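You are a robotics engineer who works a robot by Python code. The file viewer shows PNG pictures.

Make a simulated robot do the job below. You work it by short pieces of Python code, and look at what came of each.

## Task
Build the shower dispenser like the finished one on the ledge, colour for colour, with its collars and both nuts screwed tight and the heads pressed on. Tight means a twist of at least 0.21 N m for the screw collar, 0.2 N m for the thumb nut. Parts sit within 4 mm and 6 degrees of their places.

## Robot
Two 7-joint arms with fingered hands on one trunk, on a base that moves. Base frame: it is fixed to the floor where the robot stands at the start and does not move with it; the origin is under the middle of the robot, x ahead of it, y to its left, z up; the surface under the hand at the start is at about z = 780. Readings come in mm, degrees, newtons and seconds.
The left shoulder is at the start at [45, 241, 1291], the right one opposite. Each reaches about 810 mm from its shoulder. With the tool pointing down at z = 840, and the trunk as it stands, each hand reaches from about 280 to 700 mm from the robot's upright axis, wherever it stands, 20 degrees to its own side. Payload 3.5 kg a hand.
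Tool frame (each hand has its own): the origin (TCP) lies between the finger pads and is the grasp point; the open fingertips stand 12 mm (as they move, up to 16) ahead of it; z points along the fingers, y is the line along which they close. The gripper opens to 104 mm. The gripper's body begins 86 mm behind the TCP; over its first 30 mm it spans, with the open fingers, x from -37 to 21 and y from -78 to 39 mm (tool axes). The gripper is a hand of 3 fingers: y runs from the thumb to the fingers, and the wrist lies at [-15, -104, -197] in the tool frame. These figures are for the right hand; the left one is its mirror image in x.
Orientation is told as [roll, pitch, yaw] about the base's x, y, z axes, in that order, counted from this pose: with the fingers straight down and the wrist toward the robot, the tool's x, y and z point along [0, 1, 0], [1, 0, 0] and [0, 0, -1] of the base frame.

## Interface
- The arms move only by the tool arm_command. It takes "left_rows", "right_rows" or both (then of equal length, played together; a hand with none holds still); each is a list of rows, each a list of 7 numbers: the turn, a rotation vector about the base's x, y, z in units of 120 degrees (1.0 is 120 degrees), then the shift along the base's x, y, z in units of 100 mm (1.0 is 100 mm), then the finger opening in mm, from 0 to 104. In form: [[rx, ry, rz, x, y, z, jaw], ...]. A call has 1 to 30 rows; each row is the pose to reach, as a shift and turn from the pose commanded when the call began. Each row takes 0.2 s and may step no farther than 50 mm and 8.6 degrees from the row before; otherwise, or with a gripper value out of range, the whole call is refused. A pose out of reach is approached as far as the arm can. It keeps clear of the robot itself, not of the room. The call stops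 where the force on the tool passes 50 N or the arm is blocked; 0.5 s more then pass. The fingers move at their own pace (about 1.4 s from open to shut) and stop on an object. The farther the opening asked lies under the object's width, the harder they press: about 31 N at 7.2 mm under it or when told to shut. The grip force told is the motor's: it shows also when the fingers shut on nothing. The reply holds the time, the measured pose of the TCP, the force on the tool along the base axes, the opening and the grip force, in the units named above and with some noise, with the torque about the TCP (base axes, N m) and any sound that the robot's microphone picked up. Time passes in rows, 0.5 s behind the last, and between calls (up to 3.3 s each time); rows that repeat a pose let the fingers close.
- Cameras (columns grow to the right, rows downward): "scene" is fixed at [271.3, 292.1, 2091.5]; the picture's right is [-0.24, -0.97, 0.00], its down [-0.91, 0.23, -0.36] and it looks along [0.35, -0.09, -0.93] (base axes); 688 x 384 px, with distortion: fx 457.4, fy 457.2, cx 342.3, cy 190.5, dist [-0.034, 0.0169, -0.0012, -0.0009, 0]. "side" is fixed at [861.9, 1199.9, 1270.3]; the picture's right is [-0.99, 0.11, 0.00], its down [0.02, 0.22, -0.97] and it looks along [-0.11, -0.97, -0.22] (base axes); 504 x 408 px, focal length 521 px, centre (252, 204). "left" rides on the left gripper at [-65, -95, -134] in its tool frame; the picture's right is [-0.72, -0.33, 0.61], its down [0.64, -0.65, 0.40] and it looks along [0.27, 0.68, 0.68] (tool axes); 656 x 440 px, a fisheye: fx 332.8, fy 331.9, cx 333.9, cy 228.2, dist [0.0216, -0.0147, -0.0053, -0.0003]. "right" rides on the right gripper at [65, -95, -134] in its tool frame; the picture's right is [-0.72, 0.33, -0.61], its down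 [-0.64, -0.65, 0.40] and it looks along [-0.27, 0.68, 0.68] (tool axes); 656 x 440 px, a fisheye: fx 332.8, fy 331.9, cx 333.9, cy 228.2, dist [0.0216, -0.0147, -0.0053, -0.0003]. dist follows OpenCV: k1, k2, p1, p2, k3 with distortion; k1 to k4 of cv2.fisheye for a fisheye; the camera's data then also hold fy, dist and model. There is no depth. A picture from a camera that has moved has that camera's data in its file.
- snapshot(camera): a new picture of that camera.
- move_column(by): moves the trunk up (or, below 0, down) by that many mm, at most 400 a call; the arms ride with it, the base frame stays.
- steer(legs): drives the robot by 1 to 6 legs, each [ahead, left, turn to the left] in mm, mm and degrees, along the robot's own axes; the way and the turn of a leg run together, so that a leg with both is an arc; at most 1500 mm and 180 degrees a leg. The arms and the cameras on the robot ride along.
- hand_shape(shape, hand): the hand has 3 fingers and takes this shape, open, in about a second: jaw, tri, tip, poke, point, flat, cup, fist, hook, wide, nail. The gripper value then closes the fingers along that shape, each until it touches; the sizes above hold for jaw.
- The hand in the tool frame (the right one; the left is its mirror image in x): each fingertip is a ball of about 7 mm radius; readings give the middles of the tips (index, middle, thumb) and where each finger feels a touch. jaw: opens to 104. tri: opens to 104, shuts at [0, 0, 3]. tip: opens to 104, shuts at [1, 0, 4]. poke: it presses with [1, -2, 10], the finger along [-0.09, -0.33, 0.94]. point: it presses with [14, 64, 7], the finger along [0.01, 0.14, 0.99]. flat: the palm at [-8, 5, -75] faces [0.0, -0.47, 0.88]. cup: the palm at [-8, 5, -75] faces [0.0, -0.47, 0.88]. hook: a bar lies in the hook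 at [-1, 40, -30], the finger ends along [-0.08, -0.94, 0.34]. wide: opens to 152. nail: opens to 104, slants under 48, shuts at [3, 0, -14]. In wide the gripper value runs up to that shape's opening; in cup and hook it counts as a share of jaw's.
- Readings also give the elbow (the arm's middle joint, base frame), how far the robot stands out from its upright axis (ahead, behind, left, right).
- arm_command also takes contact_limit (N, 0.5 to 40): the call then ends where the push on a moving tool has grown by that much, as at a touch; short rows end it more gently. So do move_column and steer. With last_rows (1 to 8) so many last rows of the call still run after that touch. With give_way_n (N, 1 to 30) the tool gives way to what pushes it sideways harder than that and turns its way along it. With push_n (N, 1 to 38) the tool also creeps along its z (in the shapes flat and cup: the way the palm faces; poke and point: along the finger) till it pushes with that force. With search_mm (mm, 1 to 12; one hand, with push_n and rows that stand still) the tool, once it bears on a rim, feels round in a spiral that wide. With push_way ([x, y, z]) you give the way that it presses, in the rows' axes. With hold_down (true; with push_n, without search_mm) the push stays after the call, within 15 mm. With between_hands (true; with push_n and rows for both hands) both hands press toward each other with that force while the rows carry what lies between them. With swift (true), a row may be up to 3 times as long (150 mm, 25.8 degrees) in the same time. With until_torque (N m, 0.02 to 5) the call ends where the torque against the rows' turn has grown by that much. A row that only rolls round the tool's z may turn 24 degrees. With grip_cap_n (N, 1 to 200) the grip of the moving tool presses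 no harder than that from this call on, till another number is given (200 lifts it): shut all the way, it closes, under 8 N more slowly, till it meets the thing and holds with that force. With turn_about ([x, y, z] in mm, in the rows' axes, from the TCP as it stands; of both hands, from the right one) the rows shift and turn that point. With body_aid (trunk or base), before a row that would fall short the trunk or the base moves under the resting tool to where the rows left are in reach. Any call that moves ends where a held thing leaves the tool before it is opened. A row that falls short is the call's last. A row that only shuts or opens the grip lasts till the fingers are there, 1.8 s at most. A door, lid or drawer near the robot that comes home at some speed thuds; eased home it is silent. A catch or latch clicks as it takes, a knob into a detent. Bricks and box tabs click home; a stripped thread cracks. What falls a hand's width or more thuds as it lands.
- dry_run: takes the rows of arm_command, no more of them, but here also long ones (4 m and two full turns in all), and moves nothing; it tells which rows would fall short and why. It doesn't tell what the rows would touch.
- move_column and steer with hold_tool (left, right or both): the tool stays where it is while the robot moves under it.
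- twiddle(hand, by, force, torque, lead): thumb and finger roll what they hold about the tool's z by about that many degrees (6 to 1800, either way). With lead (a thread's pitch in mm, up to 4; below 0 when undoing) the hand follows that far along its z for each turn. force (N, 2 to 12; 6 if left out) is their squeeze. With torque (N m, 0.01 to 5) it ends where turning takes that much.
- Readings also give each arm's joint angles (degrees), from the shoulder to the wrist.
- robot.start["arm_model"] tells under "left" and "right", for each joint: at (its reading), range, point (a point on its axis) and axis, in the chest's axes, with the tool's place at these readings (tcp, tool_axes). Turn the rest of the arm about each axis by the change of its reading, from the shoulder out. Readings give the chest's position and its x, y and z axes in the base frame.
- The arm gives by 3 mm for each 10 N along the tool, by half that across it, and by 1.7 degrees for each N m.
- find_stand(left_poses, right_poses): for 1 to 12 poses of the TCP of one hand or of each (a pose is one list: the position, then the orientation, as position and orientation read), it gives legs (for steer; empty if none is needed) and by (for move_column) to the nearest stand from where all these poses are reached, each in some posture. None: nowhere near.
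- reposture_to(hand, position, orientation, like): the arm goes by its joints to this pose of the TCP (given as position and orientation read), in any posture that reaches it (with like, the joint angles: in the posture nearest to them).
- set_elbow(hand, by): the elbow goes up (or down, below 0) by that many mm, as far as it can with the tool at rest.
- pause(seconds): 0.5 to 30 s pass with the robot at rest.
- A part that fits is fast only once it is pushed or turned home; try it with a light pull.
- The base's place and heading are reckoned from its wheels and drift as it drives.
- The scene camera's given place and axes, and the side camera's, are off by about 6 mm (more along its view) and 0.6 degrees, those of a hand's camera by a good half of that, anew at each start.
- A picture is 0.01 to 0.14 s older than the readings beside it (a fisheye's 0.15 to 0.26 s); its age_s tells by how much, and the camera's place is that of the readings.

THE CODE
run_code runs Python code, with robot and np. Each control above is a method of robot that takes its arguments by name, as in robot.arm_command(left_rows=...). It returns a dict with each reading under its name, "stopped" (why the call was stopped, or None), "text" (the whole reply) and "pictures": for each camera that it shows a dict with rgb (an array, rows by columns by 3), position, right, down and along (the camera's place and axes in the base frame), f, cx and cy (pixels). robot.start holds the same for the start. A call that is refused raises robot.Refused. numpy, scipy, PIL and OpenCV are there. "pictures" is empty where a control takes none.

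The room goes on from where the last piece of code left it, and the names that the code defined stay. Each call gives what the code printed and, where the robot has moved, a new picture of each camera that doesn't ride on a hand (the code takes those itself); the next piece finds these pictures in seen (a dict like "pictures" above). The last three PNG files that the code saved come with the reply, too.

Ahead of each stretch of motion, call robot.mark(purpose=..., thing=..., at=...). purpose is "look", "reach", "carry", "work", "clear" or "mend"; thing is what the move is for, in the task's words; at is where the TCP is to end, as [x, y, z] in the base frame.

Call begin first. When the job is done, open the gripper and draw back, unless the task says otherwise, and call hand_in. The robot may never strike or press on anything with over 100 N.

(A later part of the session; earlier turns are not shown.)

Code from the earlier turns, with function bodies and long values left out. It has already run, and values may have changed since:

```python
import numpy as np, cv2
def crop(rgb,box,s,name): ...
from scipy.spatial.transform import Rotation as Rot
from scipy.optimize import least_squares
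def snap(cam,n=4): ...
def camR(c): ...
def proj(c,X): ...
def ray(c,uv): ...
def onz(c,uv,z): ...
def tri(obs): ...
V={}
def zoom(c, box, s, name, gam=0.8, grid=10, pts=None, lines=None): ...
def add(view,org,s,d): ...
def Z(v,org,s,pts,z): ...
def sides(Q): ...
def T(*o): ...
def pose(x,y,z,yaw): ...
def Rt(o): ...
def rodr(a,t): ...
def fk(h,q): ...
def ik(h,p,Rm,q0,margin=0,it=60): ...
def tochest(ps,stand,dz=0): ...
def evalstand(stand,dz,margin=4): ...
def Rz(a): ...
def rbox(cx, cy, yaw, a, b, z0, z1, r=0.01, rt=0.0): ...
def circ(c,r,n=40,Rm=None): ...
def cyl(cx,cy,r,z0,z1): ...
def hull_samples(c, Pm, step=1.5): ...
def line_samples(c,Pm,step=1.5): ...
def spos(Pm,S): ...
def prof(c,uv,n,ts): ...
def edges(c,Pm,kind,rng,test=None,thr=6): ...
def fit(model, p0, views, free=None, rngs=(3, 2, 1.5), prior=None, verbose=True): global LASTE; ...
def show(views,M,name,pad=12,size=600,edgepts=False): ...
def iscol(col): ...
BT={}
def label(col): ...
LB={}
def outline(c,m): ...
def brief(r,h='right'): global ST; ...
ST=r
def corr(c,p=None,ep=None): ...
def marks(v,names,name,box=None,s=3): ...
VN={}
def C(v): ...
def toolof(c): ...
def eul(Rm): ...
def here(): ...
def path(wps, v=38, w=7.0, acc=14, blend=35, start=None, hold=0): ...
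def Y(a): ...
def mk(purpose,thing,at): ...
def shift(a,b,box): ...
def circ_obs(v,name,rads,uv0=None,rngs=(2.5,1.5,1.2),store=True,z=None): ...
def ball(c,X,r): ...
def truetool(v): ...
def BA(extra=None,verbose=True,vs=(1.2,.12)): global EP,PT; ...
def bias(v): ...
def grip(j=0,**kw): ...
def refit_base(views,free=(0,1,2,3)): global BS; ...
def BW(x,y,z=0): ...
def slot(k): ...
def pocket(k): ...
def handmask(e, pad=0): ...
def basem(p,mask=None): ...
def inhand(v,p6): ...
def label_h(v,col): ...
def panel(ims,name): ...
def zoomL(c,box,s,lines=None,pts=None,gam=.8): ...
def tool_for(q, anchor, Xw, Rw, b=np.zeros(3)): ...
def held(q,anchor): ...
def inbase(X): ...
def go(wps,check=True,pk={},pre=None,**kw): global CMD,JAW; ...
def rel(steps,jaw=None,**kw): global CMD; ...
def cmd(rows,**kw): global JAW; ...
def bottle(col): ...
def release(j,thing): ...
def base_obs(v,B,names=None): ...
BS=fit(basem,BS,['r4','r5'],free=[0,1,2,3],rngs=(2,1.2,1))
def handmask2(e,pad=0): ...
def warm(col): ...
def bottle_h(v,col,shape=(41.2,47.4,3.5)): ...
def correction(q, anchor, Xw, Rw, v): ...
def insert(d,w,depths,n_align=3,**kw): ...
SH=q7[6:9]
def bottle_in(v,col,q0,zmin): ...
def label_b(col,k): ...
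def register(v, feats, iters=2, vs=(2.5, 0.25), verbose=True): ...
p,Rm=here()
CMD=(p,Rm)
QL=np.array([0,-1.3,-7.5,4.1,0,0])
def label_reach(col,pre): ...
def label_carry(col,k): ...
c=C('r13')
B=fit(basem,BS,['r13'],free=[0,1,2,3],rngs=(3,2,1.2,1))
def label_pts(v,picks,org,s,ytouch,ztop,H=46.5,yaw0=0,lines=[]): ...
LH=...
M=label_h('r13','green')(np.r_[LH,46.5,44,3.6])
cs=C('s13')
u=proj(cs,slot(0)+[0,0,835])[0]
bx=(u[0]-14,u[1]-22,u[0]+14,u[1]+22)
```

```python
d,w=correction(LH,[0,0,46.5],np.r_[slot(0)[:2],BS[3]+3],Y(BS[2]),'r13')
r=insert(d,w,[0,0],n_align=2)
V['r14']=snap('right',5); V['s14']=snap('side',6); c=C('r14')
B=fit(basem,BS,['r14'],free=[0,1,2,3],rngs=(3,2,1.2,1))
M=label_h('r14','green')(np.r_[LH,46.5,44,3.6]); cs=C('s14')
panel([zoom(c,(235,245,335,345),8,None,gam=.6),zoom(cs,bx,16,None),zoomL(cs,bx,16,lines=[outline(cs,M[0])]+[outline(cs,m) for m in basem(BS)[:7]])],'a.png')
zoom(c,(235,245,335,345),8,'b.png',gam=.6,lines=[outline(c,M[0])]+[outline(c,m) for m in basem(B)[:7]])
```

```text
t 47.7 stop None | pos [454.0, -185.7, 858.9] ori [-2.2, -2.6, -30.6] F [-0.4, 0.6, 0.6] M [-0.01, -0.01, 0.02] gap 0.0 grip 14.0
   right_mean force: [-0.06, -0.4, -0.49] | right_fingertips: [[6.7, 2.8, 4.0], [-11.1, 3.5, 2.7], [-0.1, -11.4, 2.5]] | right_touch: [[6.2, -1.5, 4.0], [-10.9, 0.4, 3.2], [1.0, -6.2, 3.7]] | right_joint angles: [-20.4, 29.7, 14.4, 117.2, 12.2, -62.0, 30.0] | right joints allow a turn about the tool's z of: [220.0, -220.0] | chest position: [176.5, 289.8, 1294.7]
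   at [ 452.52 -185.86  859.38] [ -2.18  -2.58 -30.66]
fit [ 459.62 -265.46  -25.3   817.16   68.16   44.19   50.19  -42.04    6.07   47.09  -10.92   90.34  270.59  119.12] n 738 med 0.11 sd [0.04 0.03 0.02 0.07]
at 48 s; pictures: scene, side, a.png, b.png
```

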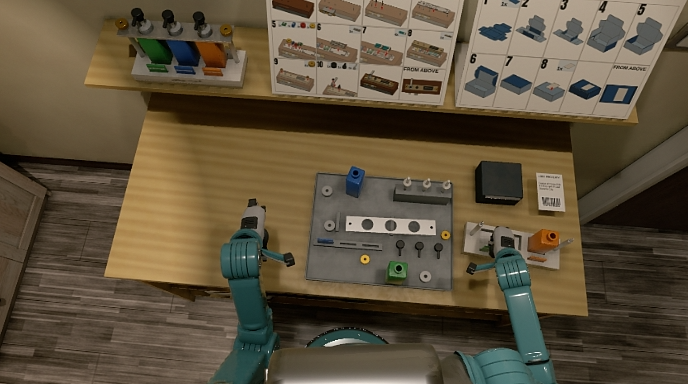

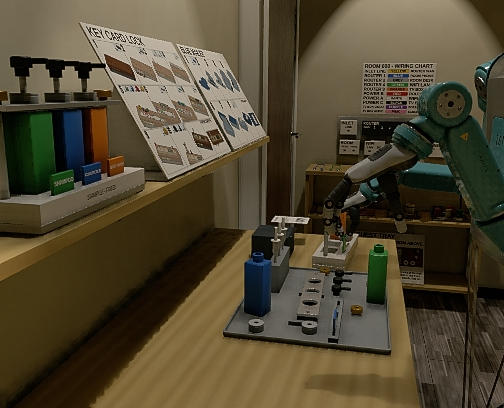

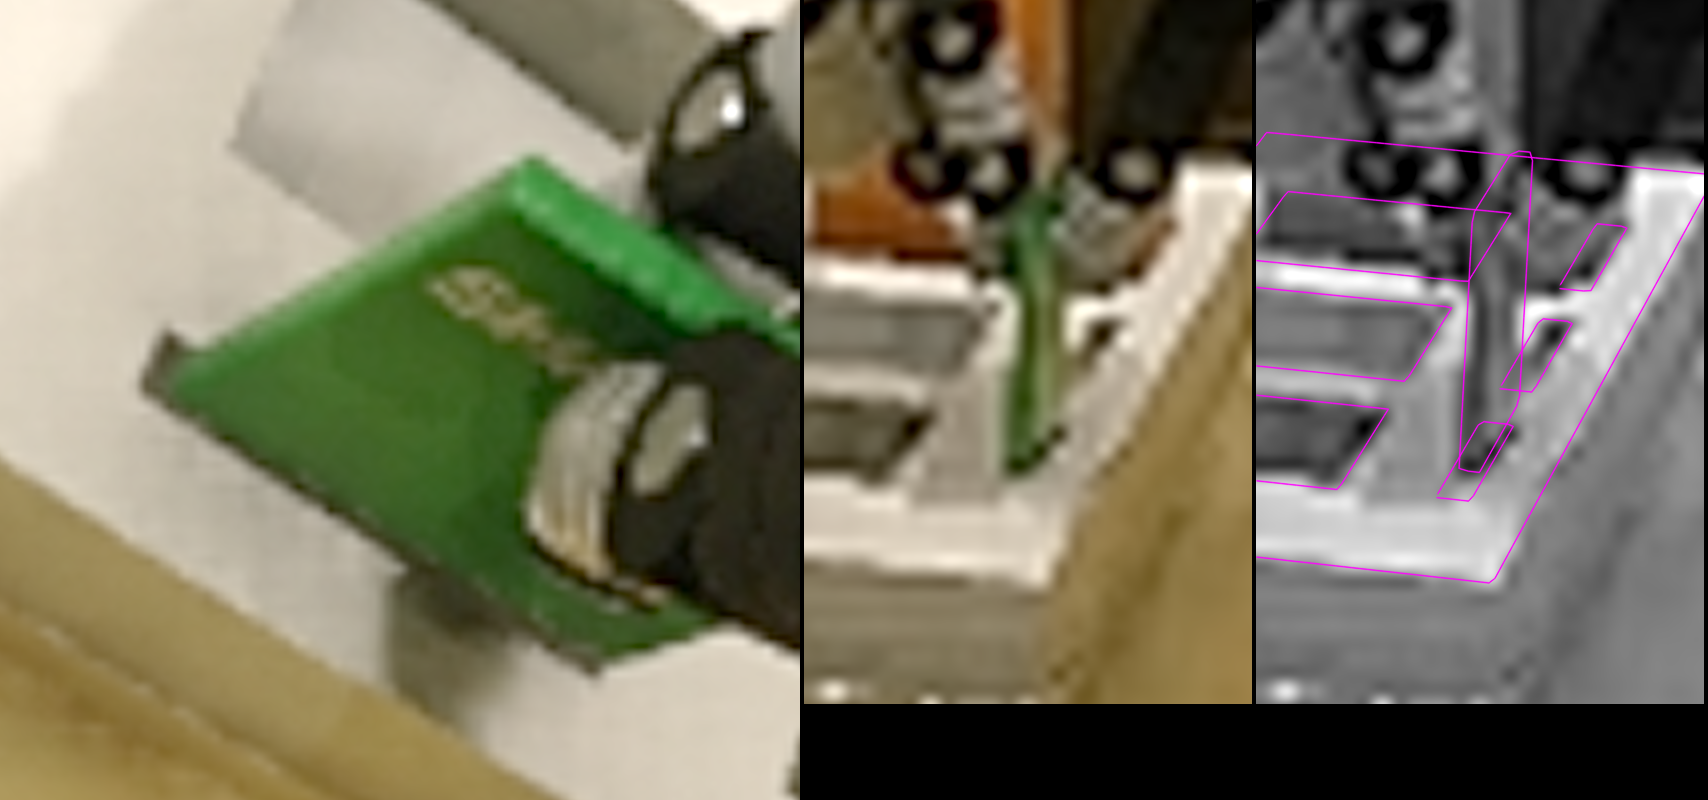

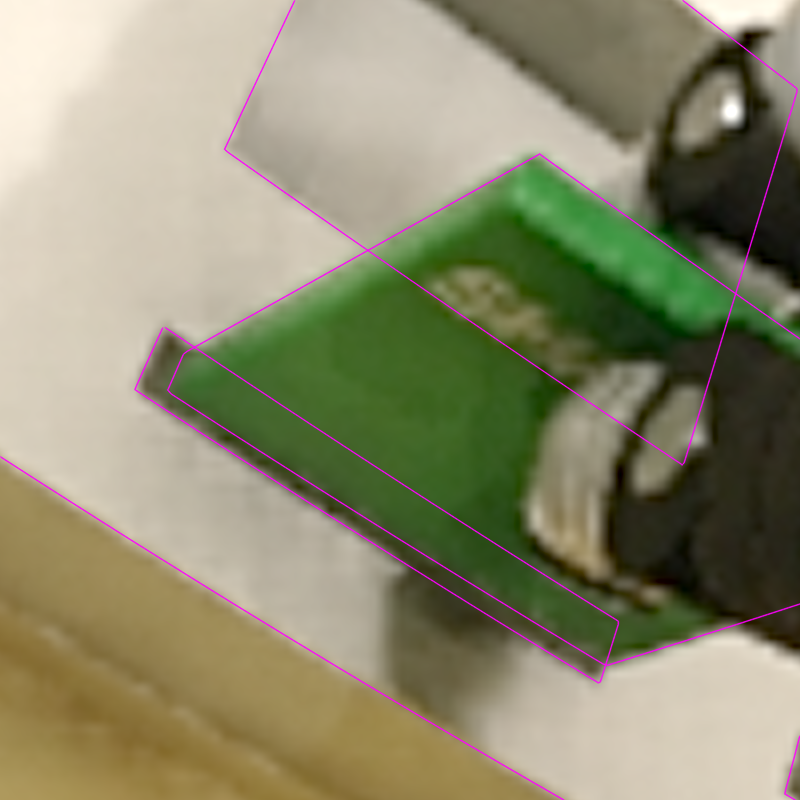

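```python
LH=label_pts('r14',dict(BL=(170,388),BR=(600,660),TL=(508,192),TLb=(534,153)),(235,245),8,-3.3,-7.4,yaw0=-5.5)
BS0=BS.copy(); BS[:4]=B[:4]
o,Rm=inhand('r14',LH); e=inbase(o+Rm@[0,0,46.5])-[BS[7],BS[4],0]; print('bottom vs slot',e,eul(Rm))
```

```text
label in hand [-0.8  -2.78 -6.73  1.41  1.85 -5.29] res [-1.41 -0.95  1.29  0.74  1.44  0.96 -1.28 -0.62  0.54  0.67  0.07  0.62] bottom [ 450.2  -185.48  819.52] eul [ -0.49  -1.05 -25.4 ]
bottom vs slot [-0.65  0.12  2.35] [ -0.49  -1.05 -25.4 ]
at 48 s; pictures: none, as the robot has not moved
```

```python
d=Rz(BS[2])@[.6,-.1,0]
r=insert(d,np.zeros(3),[1.5,3.5,6,10,14,18,21,23,25,27],n_align=1,contact_limit=2.5)
V['r15']=snap('right',3); zoom(C('r15'),(200,200,400,380),5,'a.png')
print(here()[0]-toolof(V['r14'])[0])
```

```text
t 50.3 stop None | pos [453.8, -185.8, 832.3] ori [-2.1, -2.5, -30.6] F [1.2, -0.9, 1.4] M [0.04, 0.0, 0.01] gap 0.0 grip 14.4
   right_fingertips: [[6.7, 2.8, 4.0], [-11.1, 3.5, 2.7], [-0.1, -11.4, 2.5]] | right_touch: [[5.4, -2.5, 3.3], [-11.0, 0.2, 3.0], [1.0, -6.6, 3.1]] | right_joint angles: [-19.8, 28.1, 12.7, 112.3, 10.3, -57.2, 29.5] | right joints allow a turn about the tool's z of: [220.0, -50.0] | chest position: [176.6, 289.8, 1294.7]
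   at [ 452.5  -187.65  831.49] [ -2.22  -2.56 -30.47]
[ -0.03  -1.79 -27.89]
at 50 s; pictures: scene, side, a.png
```

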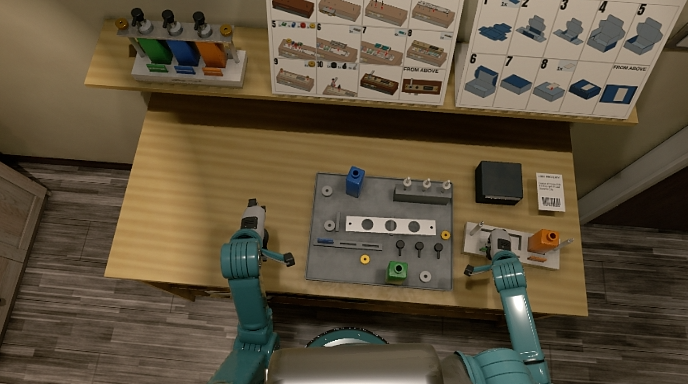

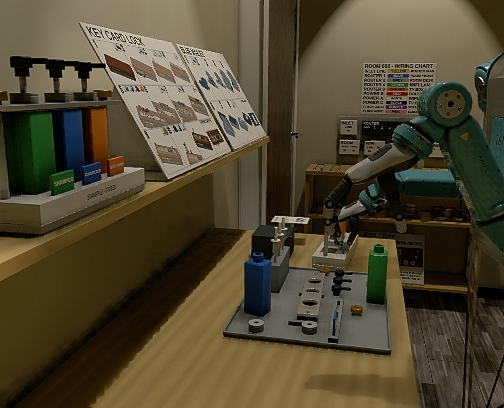

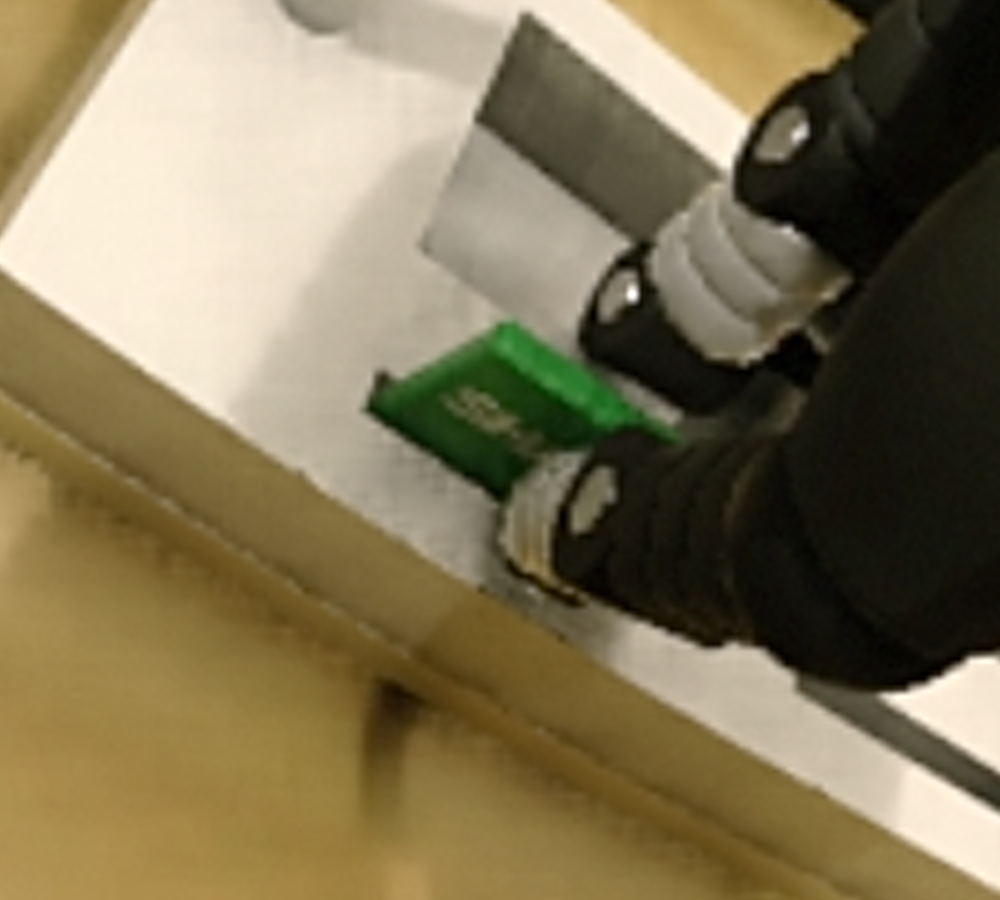

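```python
B=fit(basem,BS0,['r15'],free=[0,1,2,3],rngs=(3,2,1.2,1)); BS[:4]=B[:4]
LH2=label_pts('r15',dict(TL=(492,346),TLb=(507,321)),(200,200),5,-3.6,-6.8,yaw0=-5.3,lines=[('TL','BL',(400,398)),('TLb','TRb',(680,437))])
o,Rm=inhand('r15',LH); print('bottom vs slot',inbase(o+Rm@[0,0,46.5])-[BS[7],BS[4],0])
BS[:4]=[460.15,-264.7,-25.1,815.1]
```

```text
fit [ 459.71 -266.57  -24.99  814.54   68.16   44.19   50.19  -42.04    6.07   47.09  -10.92   90.34  270.59  119.12] n 733 med 0.12 sd [0.04 0.04 0.02 0.07]
label in hand [-0.43 -3.33 -7.95 -0.69  0.64 -5.46] res [ 0.86  0.59 -0.89 -0.99 -0.29  0.76  0.82 -1.15 -0.05  0.21] bottom [ 450.87 -188.29  792.89] eul [ -1.85  -3.05 -24.98]
bottom vs slot [ -0.11  -0.34 -22.91]
at 50 s; pictures: none, as the robot has not moved
```

```python
release(22,'green label')
p,Rm=here(); CMD=(p+[.5,1.2,.5],Rm); p=CMD[0]
QL=np.array([0,0.,-7.5,3,0,0])
label_reach('blue',[(p+[0,0,60],Rm,24),(p+[0,15,140],Y(-24),26)])
V['r16']=snap('right',4); V['l16']=snap('left',4); VN['l16']=VN['l10'].copy()
register('r16',dict(c1=[4.3,15],n1=[3.5],ph3=[17],ph2=[17]))
register('l16',dict(c1=[4.3,15],blue=[7.8],ph2=[17]),vs=(3,.3))
c=C('r16')
zoom(c,(0,0,656,440),2,'a.png',lines=[outline(c,label('blue')(LB['blue'])[0])],pts=np.array(list(PT.values())))
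p,Rm=truetool('r16'); print((np.r_[LB['blue'][:2],821]-p)@Rm)
```

```text
t 51.8 stop None | pos [453.6, -185.6, 831.9] ori [-2.2, -2.5, -30.5] F [0.0, -0.8, -0.1] M [0.02, 0.0, 0.0] gap 21.9 grip 0.1
   right_mean force: [0.18, -0.06, 0.52] | right_fingertips: [[6.2, 19.3, 4.1], [-10.7, 17.8, 4.2], [-0.5, -18.9, 3.3]] | right_joint angles: [-19.8, 28.1, 12.6, 112.2, 10.3, -57.2, 29.5] | right joints allow a turn about the tool's z of: [220.0, -50.0] | chest position: [176.6, 289.8, 1294.7]
t 56.1 stop None | pos [592.5, 255.4, 825.4] ori [0.1, -2.7, -19.0] F [0.6, -0.5, 0.6] M [0.01, 0.0, -0.03] gap 24.0 grip 0.1
   right_fingertips: [[6.2, 19.3, 4.1], [-10.7, 20.0, 4.0], [0.0, -20.0, 2.7]] | right_joint angles: [25.0, -1.5, -56.7, 82.7, -20.5, -81.5, 70.7] | right joints allow a turn about the tool's z of: [10.0, -150.0] | chest position: [176.5, 289.8, 1294.9]
   at [593.32 254.67 825.11] [  0.05  -2.66 -19.04] err [ 0.63 -0.04 -0.16] 20 rows
r16 res px [-0.04  0.03 -0.13 -0.07  0.11 -0.07  0.12  0.14] dworld [-0.38  2.05 -1.62] [ 0.08 -0.43  0.08]
l16 res px [-0.18  0.07  0.16  0.05  0.03 -0.15] dworld [-1.49 -1.16  0.2 ] [ 0.04 -0.04  0.12]
[-0.26 -0.02  3.26]
at 56 s; pictures: scene, side, a.png
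```

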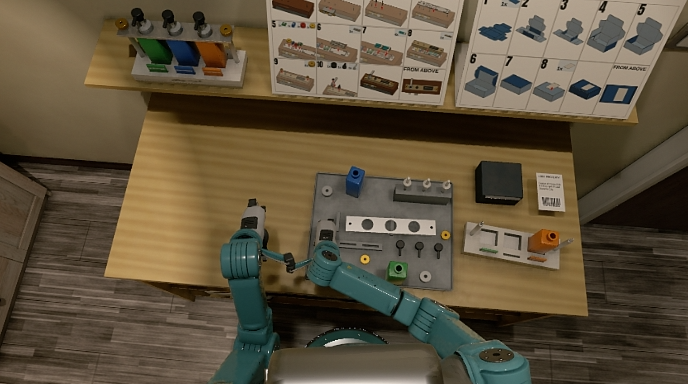

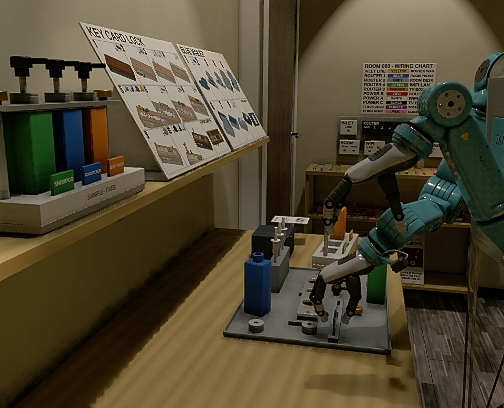

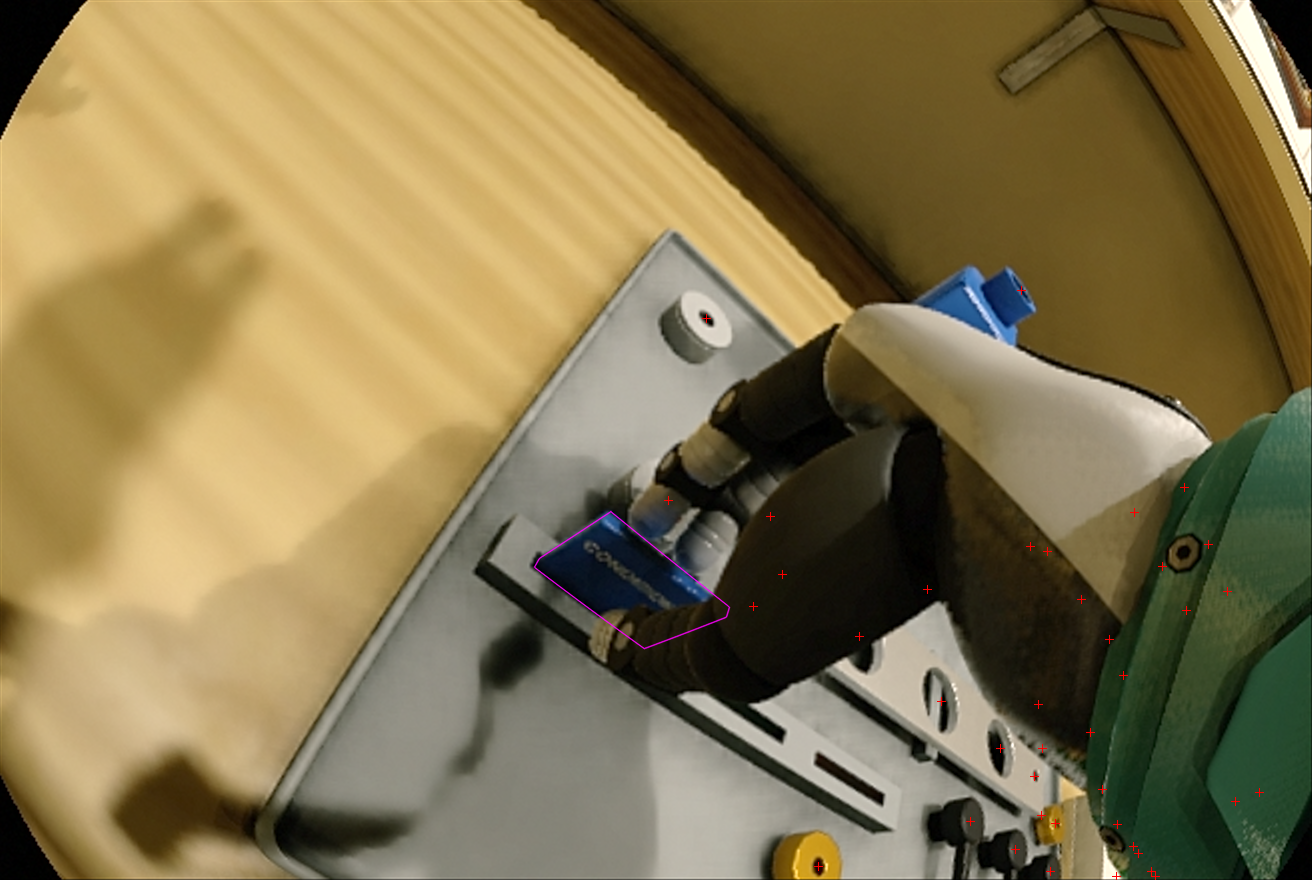

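```python
r=grip(0,grip_cap_n=14)
t=np.array(r['right_touch']); QL=np.array([0,(t[:2,1].mean()+t[2,1])/2+.5,-8.3,3,0,0]); print(QL)
label_carry('blue',1)
V['r17']=snap('right',5); V['s17']=snap('side',6); c=C('r17')
B=fit(basem,BS,['r17'],free=[0,1,2,3],rngs=(3,2,1.2,1))
zoom(c,(235,245,335,345),8,'a.png',gam=.6)
```

```text
t 58.0 stop None | pos [592.2, 255.7, 825.5] ori [0.1, -2.7, -19.0] F [-0.1, -0.8, 0.3] M [-0.05, -0.01, -0.02] gap 0.0 grip 14.4
   right_mean force: [0.04, 0.09, 0.53] | right_fingertips: [[6.2, 5.6, 3.5], [-10.9, 7.4, 4.1], [0.0, -7.6, 3.2]] | right_touch: [[6.3, 1.8, 3.6], [-11.0, 1.6, 4.9], [0.5, -2.8, 2.8]] | right_joint angles: [24.9, -1.5, -56.7, 82.7, -20.5, -81.6, 70.7] | right joints allow a turn about the tool's z of: [10.0, -150.0] | chest position: [176.5, 289.8, 1294.9]
[ 0.   -0.05 -8.3   3.    0.    0.  ]
t 62.9 stop None | pos [424.1, -246.9, 860.3] ori [-0.3, -2.7, -25.2] F [0.5, -0.2, -0.4] M [-0.02, 0.03, 0.01] gap 0.0 grip 14.4
   right_mean force: [0.31, 0.2, -0.66] | right_fingertips: [[6.5, 5.9, 3.6], [-11.7, 6.5, 3.4], [0.0, -7.6, 3.2]] | right_touch: [[7.2, 2.2, 4.9], [-12.3, 2.0, 3.0], [-0.3, -3.1, 3.1]] | right_joint angles: [-32.4, 43.6, 21.6, 109.3, 31.5, -45.2, 25.3] | right joints allow a turn about the tool's z of: [230.0, -30.0] | chest position: [176.1, 289.0, 1295.6]
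   at [ 424.06 -248.82  860.68] [ -0.14  -2.87 -25.17] err [ 1.55 -1.75  1.37] 24 rows
fit [ 461.38 -265.07  -25.11  816.33   68.16   44.19   50.19  -42.04    6.07   47.09  -10.92   90.34  270.59  119.12] n 1057 med 0.1 sd [0.03 0.02 0.01 0.05]
at 63 s; pictures: scene, side, a.png
```

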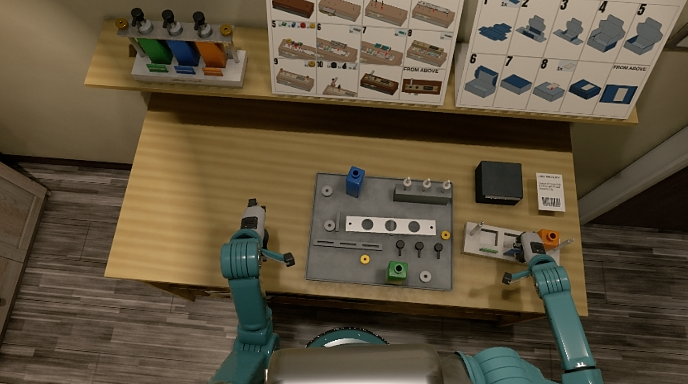

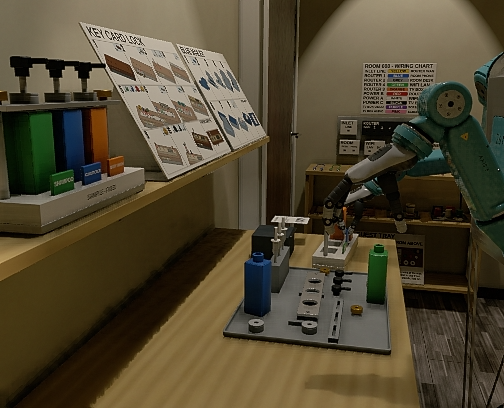

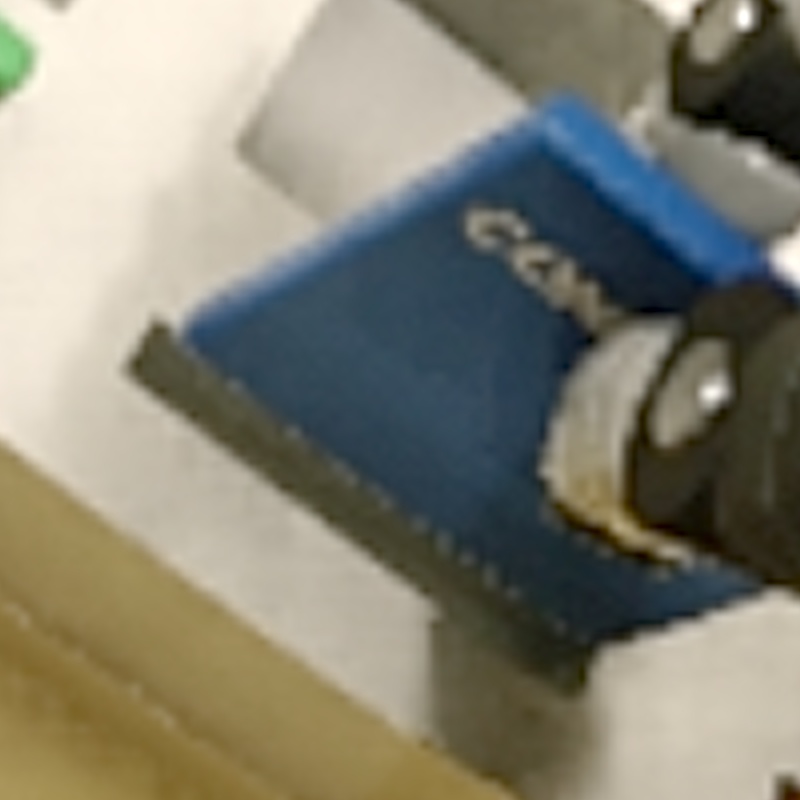

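```python
LH=label_pts('r17',dict(BL=(181,340),BR=(600,645),TL=(540,125),TLb=(566,90)),(235,245),8,-.5,-8.3,yaw0=-1,lines=[('TLb','TRb',(766,250)),('TL','TR',(710,280)),('BR','TR',(765,590))])
BS0=BS.copy(); BS[:4]=B[:4]; M=label_h('r17','blue')(np.r_[LH,46.5,44,3.6])
o,Rm=inhand('r17',LH); print('bottom vs slot',inbase(o+Rm@[0,0,46.5])-[BS[7],0,0],eul(Rm))
sh=BS0[[0,1,3]]-BS[[0,1,3]]; Ms=[(M[0][0]+sh,'hull',None)]
cs=C('s17'); u=proj(cs,slot(1)+[0,0,835])[0]; bx=(u[0]-14,u[1]-22,u[0]+14,u[1]+22)
panel([zoom(c,(235,245,335,345),7,None,lines=[outline(c,M[0])]),zoom(cs,bx,16,None),zoomL(cs,bx,16,lines=[outline(cs,Ms[0])]+[outline(cs,m) for m in basem(BS0)[:7]])],'a.png')
d,w=correction(LH,[0,0,46.5],np.r_[slot(1)[:2],BS[3]+3],Y(BS[2]),'r17'); print(d,w)
```

```text
label in hand [-0.15  0.25 -7.95  2.9   2.59 -1.91] res [-0.73 -1.02  0.59  0.41  0.82  1.36 -1.52 -0.36  1.56 -2.91  0.59  0.34  0.35 -0.3   0.86] bottom [ 424.64 -247.09  822.17] eul [  2.4   -0.01 -23.2 ]
bottom vs slot [1.15 0.7  5.84] [  2.4   -0.01 -23.2 ]
[-0.7   1.34 -2.8 ] [-2.19  0.99 -1.91]
at 63 s; pictures: a.png
```

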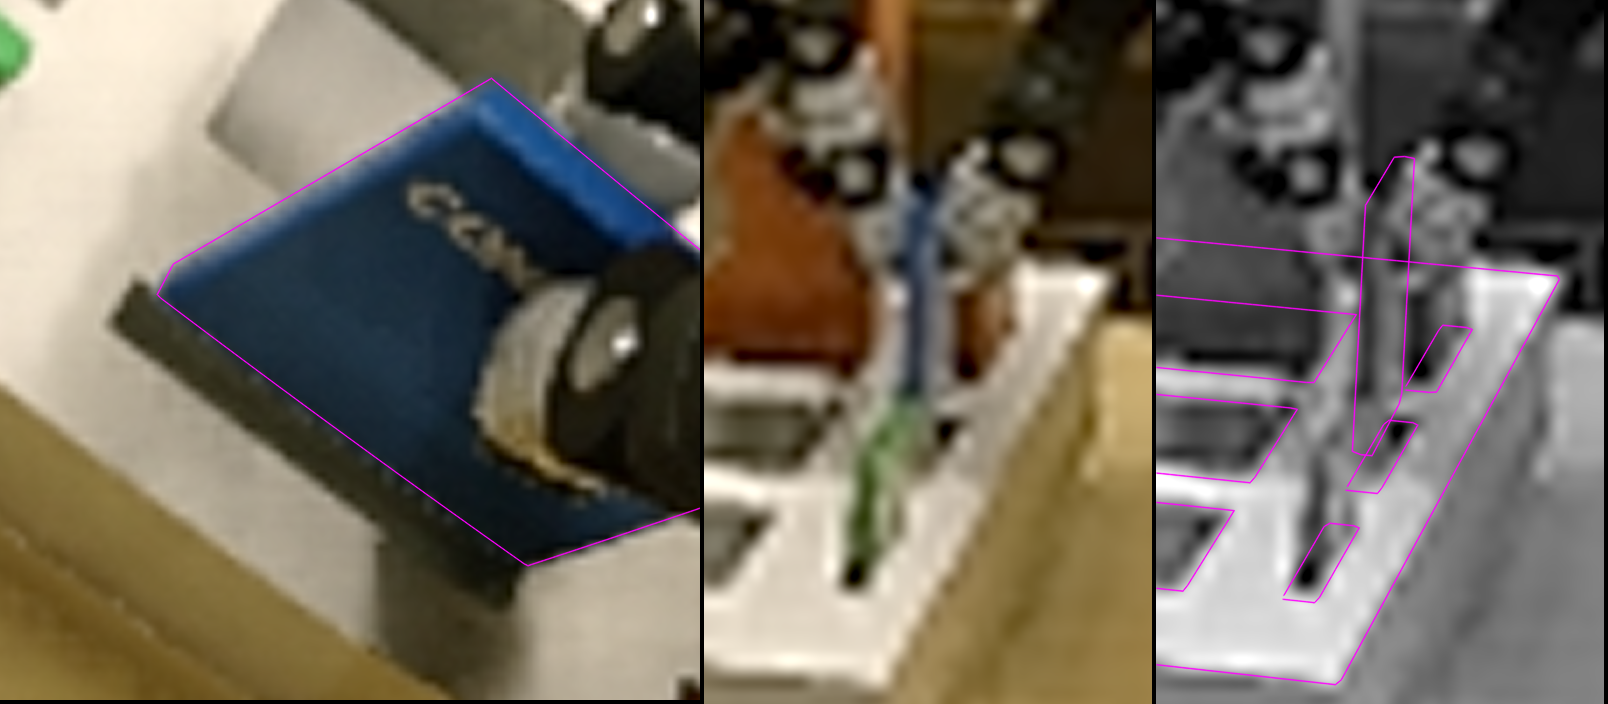

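```python
Rw=Y(BS[2])@Rot.from_rotvec(np.radians([0,1.3,0])).as_matrix()
d,w=correction(LH,[0,0,46.5],np.r_[slot(1)[:2],BS[3]+3],Rw,'r17'); print(d,w)
r=insert(d,w,[1.5,3.5,6,10,14,18,21,23,25,26.5],n_align=2,contact_limit=2.5)
V['r18']=snap('right',3); zoom(C('r18'),(200,200,400,380),5,'a.png')
B=fit(basem,BS0,['r18'],free=[0,1,2,3],rngs=(3,2,1.2,1)); BS[:4]=B[:4]
o,Rm=inhand('r18',LH); print('bottom vs slot',inbase(o+Rm@[0,0,46.5])-[BS[7],0,0]); BS[:4]=BS0[:4]
```

```text
[-1.07  0.55 -2.82] [-1.    0.46 -1.91]
t 66.0 stop stopped in row 12 (right hand): the force on the tool changed by as much as was asked; the commanded pose now lies on the row's line, as far along as the tool got | pos [422.7, -247.7, 832.4] ori [-1.1, -3.0, -27.3] F [0.2, -0.6, 2.7] M [-0.01, -0.01, -0.01] gap 0.0 grip 14.2
   right_fingertips: [[6.5, 5.9, 3.6], [-11.3, 7.1, 4.3], [0.0, -7.6, 3.2]] | right_touch: [[7.0, 2.0, 3.9], [-10.5, 1.7, 3.3], [0.0, -2.5, 2.5]] | right_joint angles: [-28.9, 39.7, 18.1, 105.7, 25.5, -43.9, 26.4] | right joints allow a turn about the tool's z of: [220.0, -30.0] | chest position: [176.0, 289.1, 1295.6]
   at [ 421.83 -246.97  832.18] [ -1.01  -3.09 -27.32]
fit [ 459.77 -264.52  -25.1   815.86   68.16   44.19   50.19  -42.04    6.07   47.09  -10.92   90.34  270.59  119.12] n 1036 med 0.12 sd [0.03 0.02 0.01 0.04]
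bottom vs slot [  0.23   1.03 -22.21]
at 66 s; pictures: scene, side, a.png
```

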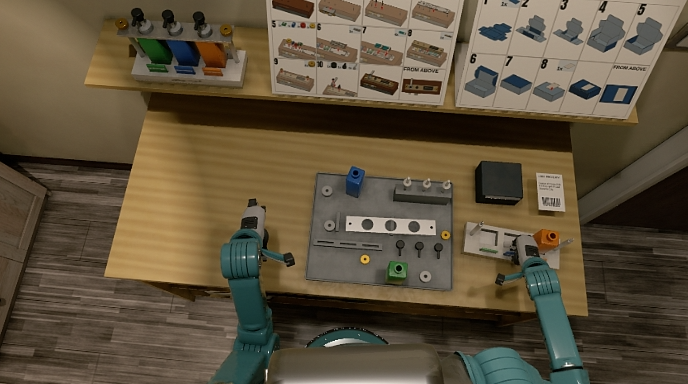

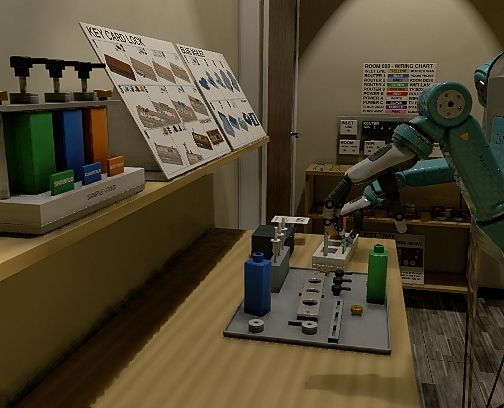

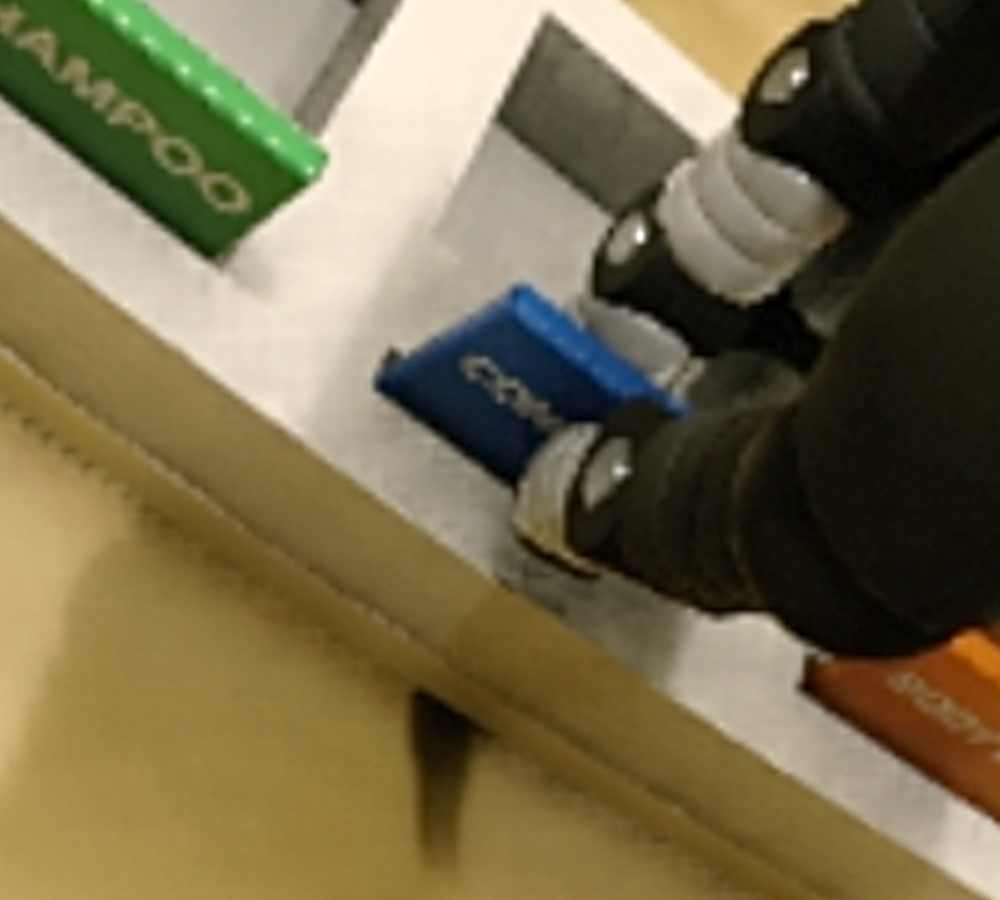

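```python
def readpose():
    return np.array(ST['right_position']),Rt(ST['right_orientation'])
def resync():
    global CMD
    p,Rm=here(); p2,R2=readpose(); p2=p2-R2@np.array([1.0,.6,-.5])
    CMD=((p+p2)/2,Rm); return CMD
release(22,'blue label')
p,Rm=resync()
BT['blue']=fit(bottle('blue'),BT['blue'],['scene0','side0','left0','right0','r2b','r3','r7','r11','l10'],prior=lambda q:(q[6]-4)*.5)
o=BT['blue']
mk('reach','blue bottle',np.r_[o[:2],893])
go([(p+[0,0,70],Rm,24),(p+[12,25,150],Y(-20),30),(np.r_[o[:2]+[-12,-12],990],Y(o[2]-2),66),(np.r_[o[:2],893],Y(o[2]),66)],pk=dict(v=45,w=8,acc=13,blend=[15,60,55],hold=2))
V['r19']=snap('right',4); c=C('r19')
q=fit(bottle_h('r19','blue',SH),[0,0,-26.6,0,0,0],['r19'],rngs=(5,3,2,1.5),prior=lambda q:[(q[2]+26.6)*.3,q[3]*3,q[4]*3])
zoom(c,(0,0,656,440),2,'a.png',lines=[outline(c,m) for m in bottle_h('r19','blue',SH)(q)],pts=np.array(list(PT.values())))
```

```text
t 67.4 stop None | pos [422.7, -247.7, 832.0] ori [-1.1, -3.0, -27.3] F [-0.1, -0.6, 0.2] M [-0.01, 0.04, 0.02] gap 21.1 grip 0.0
   right_mean force: [-0.34, 0.0, 0.41] | right_fingertips: [[7.0, 17.9, 3.9], [-11.4, 18.0, 4.6], [0.8, -18.9, 2.3]] | right_joint angles: [-28.9, 39.7, 18.1, 105.6, 25.6, -43.8, 26.4] | right joints allow a turn about the tool's z of: [220.0, -30.0] | chest position: [176.1, 289.0, 1295.6]
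fit [733.64 132.22  52.67  41.22  46.78 903.8    4.25] n 1077 med 0.17 sd [0.06 0.04 0.16 0.08 0.15 0.09 0.2 ]
t 71.8 stop None | pos [733.3, 134.8, 894.6] ori [0.0, 0.3, 52.6] F [-0.1, 0.0, -0.5] M [0.0, 0.02, 0.0] gap 66.8 grip 0.1
   right_mean force: [-0.05, -0.05, 0.19] | right_fingertips: [[5.6, 40.4, 4.0], [-11.3, 40.3, 3.8], [-0.3, -41.0, 3.5]] | right_joint angles: [54.7, 11.4, -42.8, 49.7, 62.5, -59.5, -43.3] | right joints allow a turn about the tool's z of: [120.0, -10.0] | chest position: [177.9, 289.7, 1296.7]
   at [733.58 134.33 893.78] [ 0.03  0.11 52.66] err [-0.06  2.11  0.78] 21 rows
fit [ -2.39  -2.13 -26.34  -0.03   0.08  -1.08] n 185 med 0.17 sd [0.13 0.29 0.29 0.1  0.05 0.23]
at 72 s; pictures: scene, side, a.png
```

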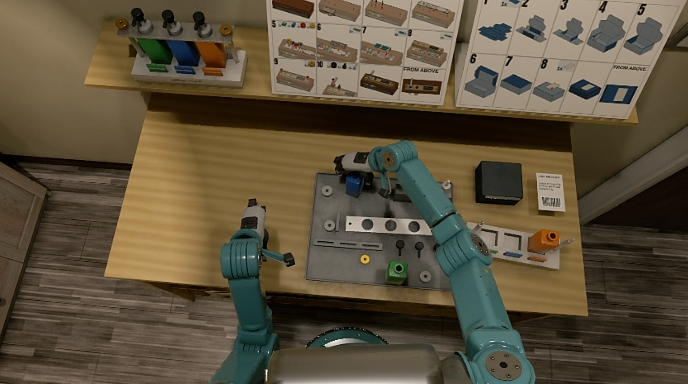

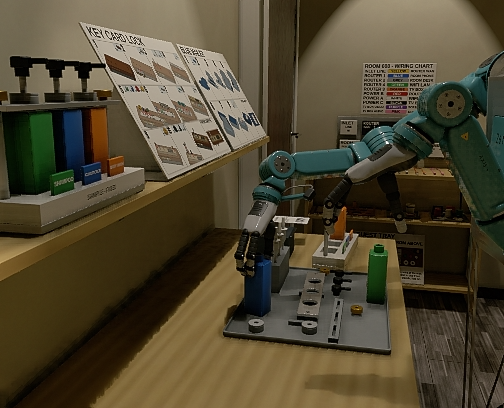

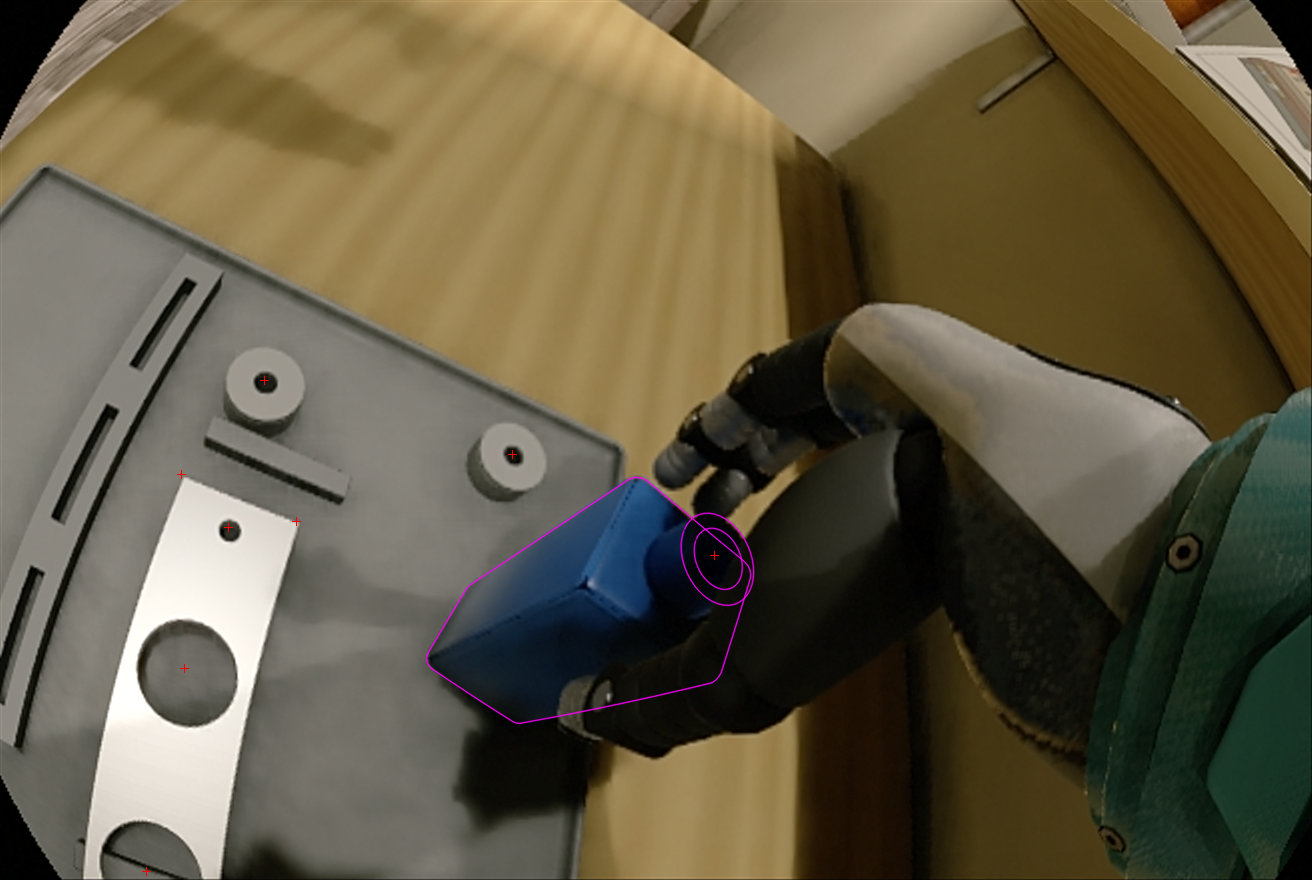

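```python
for n,rd in [('c1',[4.3,15]),('c2',[4.3,15]),('plL',[4]),('ph1',[17])]: circ_obs('r19',n,rd,rngs=(4,2,1.2))
def grip_adj(dt,yaw=0,mid=None,**kw):
    # small centring step (tool axes) while the fingers start to close, then shut
    Rm=CMD[1] if CMD is not None else here()[1]; d=Rm@np.array(dt,float); w=Rm@[0,0,yaw]
    rows=[[*(w/120),*(d/100),float(mid)],[*(w/120),*(d/100),0.]]
    r=cmd([[float(a) for a in x] for x in rows],**kw)
    globals()['CMD']=(CMD[0]+d,Rot.from_rotvec(np.radians(w)).as_matrix()@CMD[1]) if (r['stopped'] is None and CMD is not None) else None
    return r
r=grip_adj([-.5,-1.6,0],-.8,mid=56,grip_cap_n=20)
V['r20']=snap('right',4)
q8=fit(bottle_h('r20','blue',SH),[-1.9,-1,-28,0,0,0],['r20'],rngs=(4,3,2,1.5),prior=lambda q:[(q[2]+28.5)*.5])
```

```text
r19 c1 uv [256.7  227.66] d [0.76 0.87] r [ 4.51 15.88] n 89 off [ 0.67 -0.74]
r19 c2 uv [132.62 191.27] d [0.4  1.22] r [ 4.71 15.86] n 102 off [ 0.43 -1.01]
r19 plL uv [114.72 265.18] d [0.78 1.56] r [3.96] n 23 off [ 0.62 -1.07]
r19 ph1 uv [ 93.24 336.23] d [1.41 2.1 ] r [17.46] n 109 off [ 0.93 -1.31]
t 73.9 stop None | pos [733.4, 132.7, 895.1] ori [0.0, 0.2, 53.6] F [-0.2, -0.6, 0.3] M [0.0, 0.0, -0.02] gap 32.7 grip 20.4
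   right_fingertips: [[6.2, 21.7, 4.1], [-10.5, 22.7, 4.0], [0.0, -29.2, 3.1]] | right_touch: [[6.8, 18.5, 4.0], [-11.1, 18.4, 3.8], [-0.7, -23.5, 2.8]] | right_joint angles: [54.9, 11.4, -42.6, 49.1, 63.3, -60.0, -45.0] | right joints allow a turn about the tool's z of: [120.0, -20.0] | chest position: [178.0, 289.7, 1296.7]
fit [ -0.82  -3.38 -28.03  -1.07  -0.2    0.39] n 185 med 0.14 sd [0.13 0.29 0.26 0.11 0.05 0.22]
at 74 s; pictures: scene, side
```

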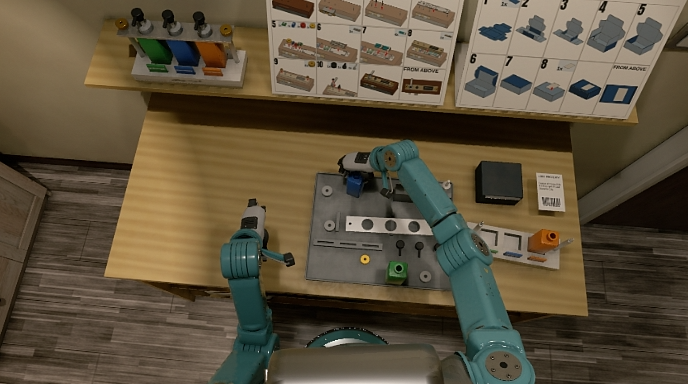

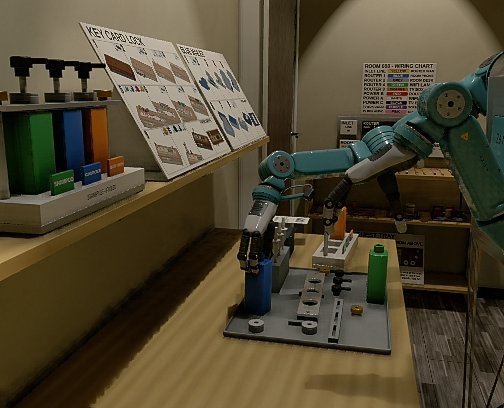

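```python
def bottle_carry(col,k,q,lift):
    p,Rm=CMD; s=pocket(k); tp,tR=tool_for(q,[0,0,134],np.r_[s[:2],BS[3]+9],Y(BS[2]))
    mk('carry',col+' bottle',tp-[0,0,31])
    go(lift+[(np.r_[tp[:2]+[2,4],1068],tR,0),(np.r_[tp[:2],990],tR,0),(tp,tR,0)],pk=dict(v=42,w=7.5,acc=10,blend=[20,45,35,20],hold=2))
p,Rm=CMD
bottle_carry('blue',1,q8,[(p+[0,0,60],Rm,0),(p+[-25,-5,178],Y(45),0)])
V['r21']=snap('right',5); V['s21']=snap('side',6); V['c21']=snap('scene',6); c=C('r21')
q9=fit(bottle_h('r21','blue',SH),q8,['r21'],rngs=(5,3,2,1.5),prior=lambda q:[(q[2]-q8[2])*2])
B=fit(basem,BS,['r21'],free=[0,1,2,3],rngs=(3,2,1.2,1))
zoom(c,(100,150,400,400),4.5,'a.png',lines=[outline(c,m) for m in bottle_h('r21','blue',SH)(q9)+basem(B)])
```

```text
t 78.8 stop None | pos [464.2, -262.5, 931.5] ori [0.1, 1.2, -24.7] F [-0.8, -0.3, 0.1] M [-0.03, -0.02, 0.03] gap 33.1 grip 20.1
   right_mean force: [-0.18, -0.05, -0.47] | right_fingertips: [[6.2, 21.7, 4.1], [-11.2, 22.5, 3.9], [-1.0, -28.5, 2.8]] | right_touch: [[6.6, 17.5, 4.0], [-11.1, 17.9, 3.8], [-0.6, -23.4, 3.1]] | right_joint angles: [-20.1, 48.3, 25.6, 110.0, 41.7, -63.9, 19.7] | right joints allow a turn about the tool's z of: [80.0, -180.0] | chest position: [177.2, 289.1, 1295.0]
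   at [ 463.51 -264.16  929.4 ] [  0.19   1.22 -24.71] err [ 0.38  0.89 -0.62] 24 rows
fit [ -1.8   -3.06 -26.91  -0.84  -0.17  -1.37] n 248 med 0.18 sd [0.12 0.23 0.25 0.08 0.05 0.25]
fit [ 459.84 -265.67  -25.05  814.23   68.16   44.19   50.19  -42.04    6.07   47.09  -10.92   90.34  270.59  119.12] n 818 med 0.11 sd [0.03 0.02 0.02 0.08]
at 79 s; pictures: scene, side, a.png
```

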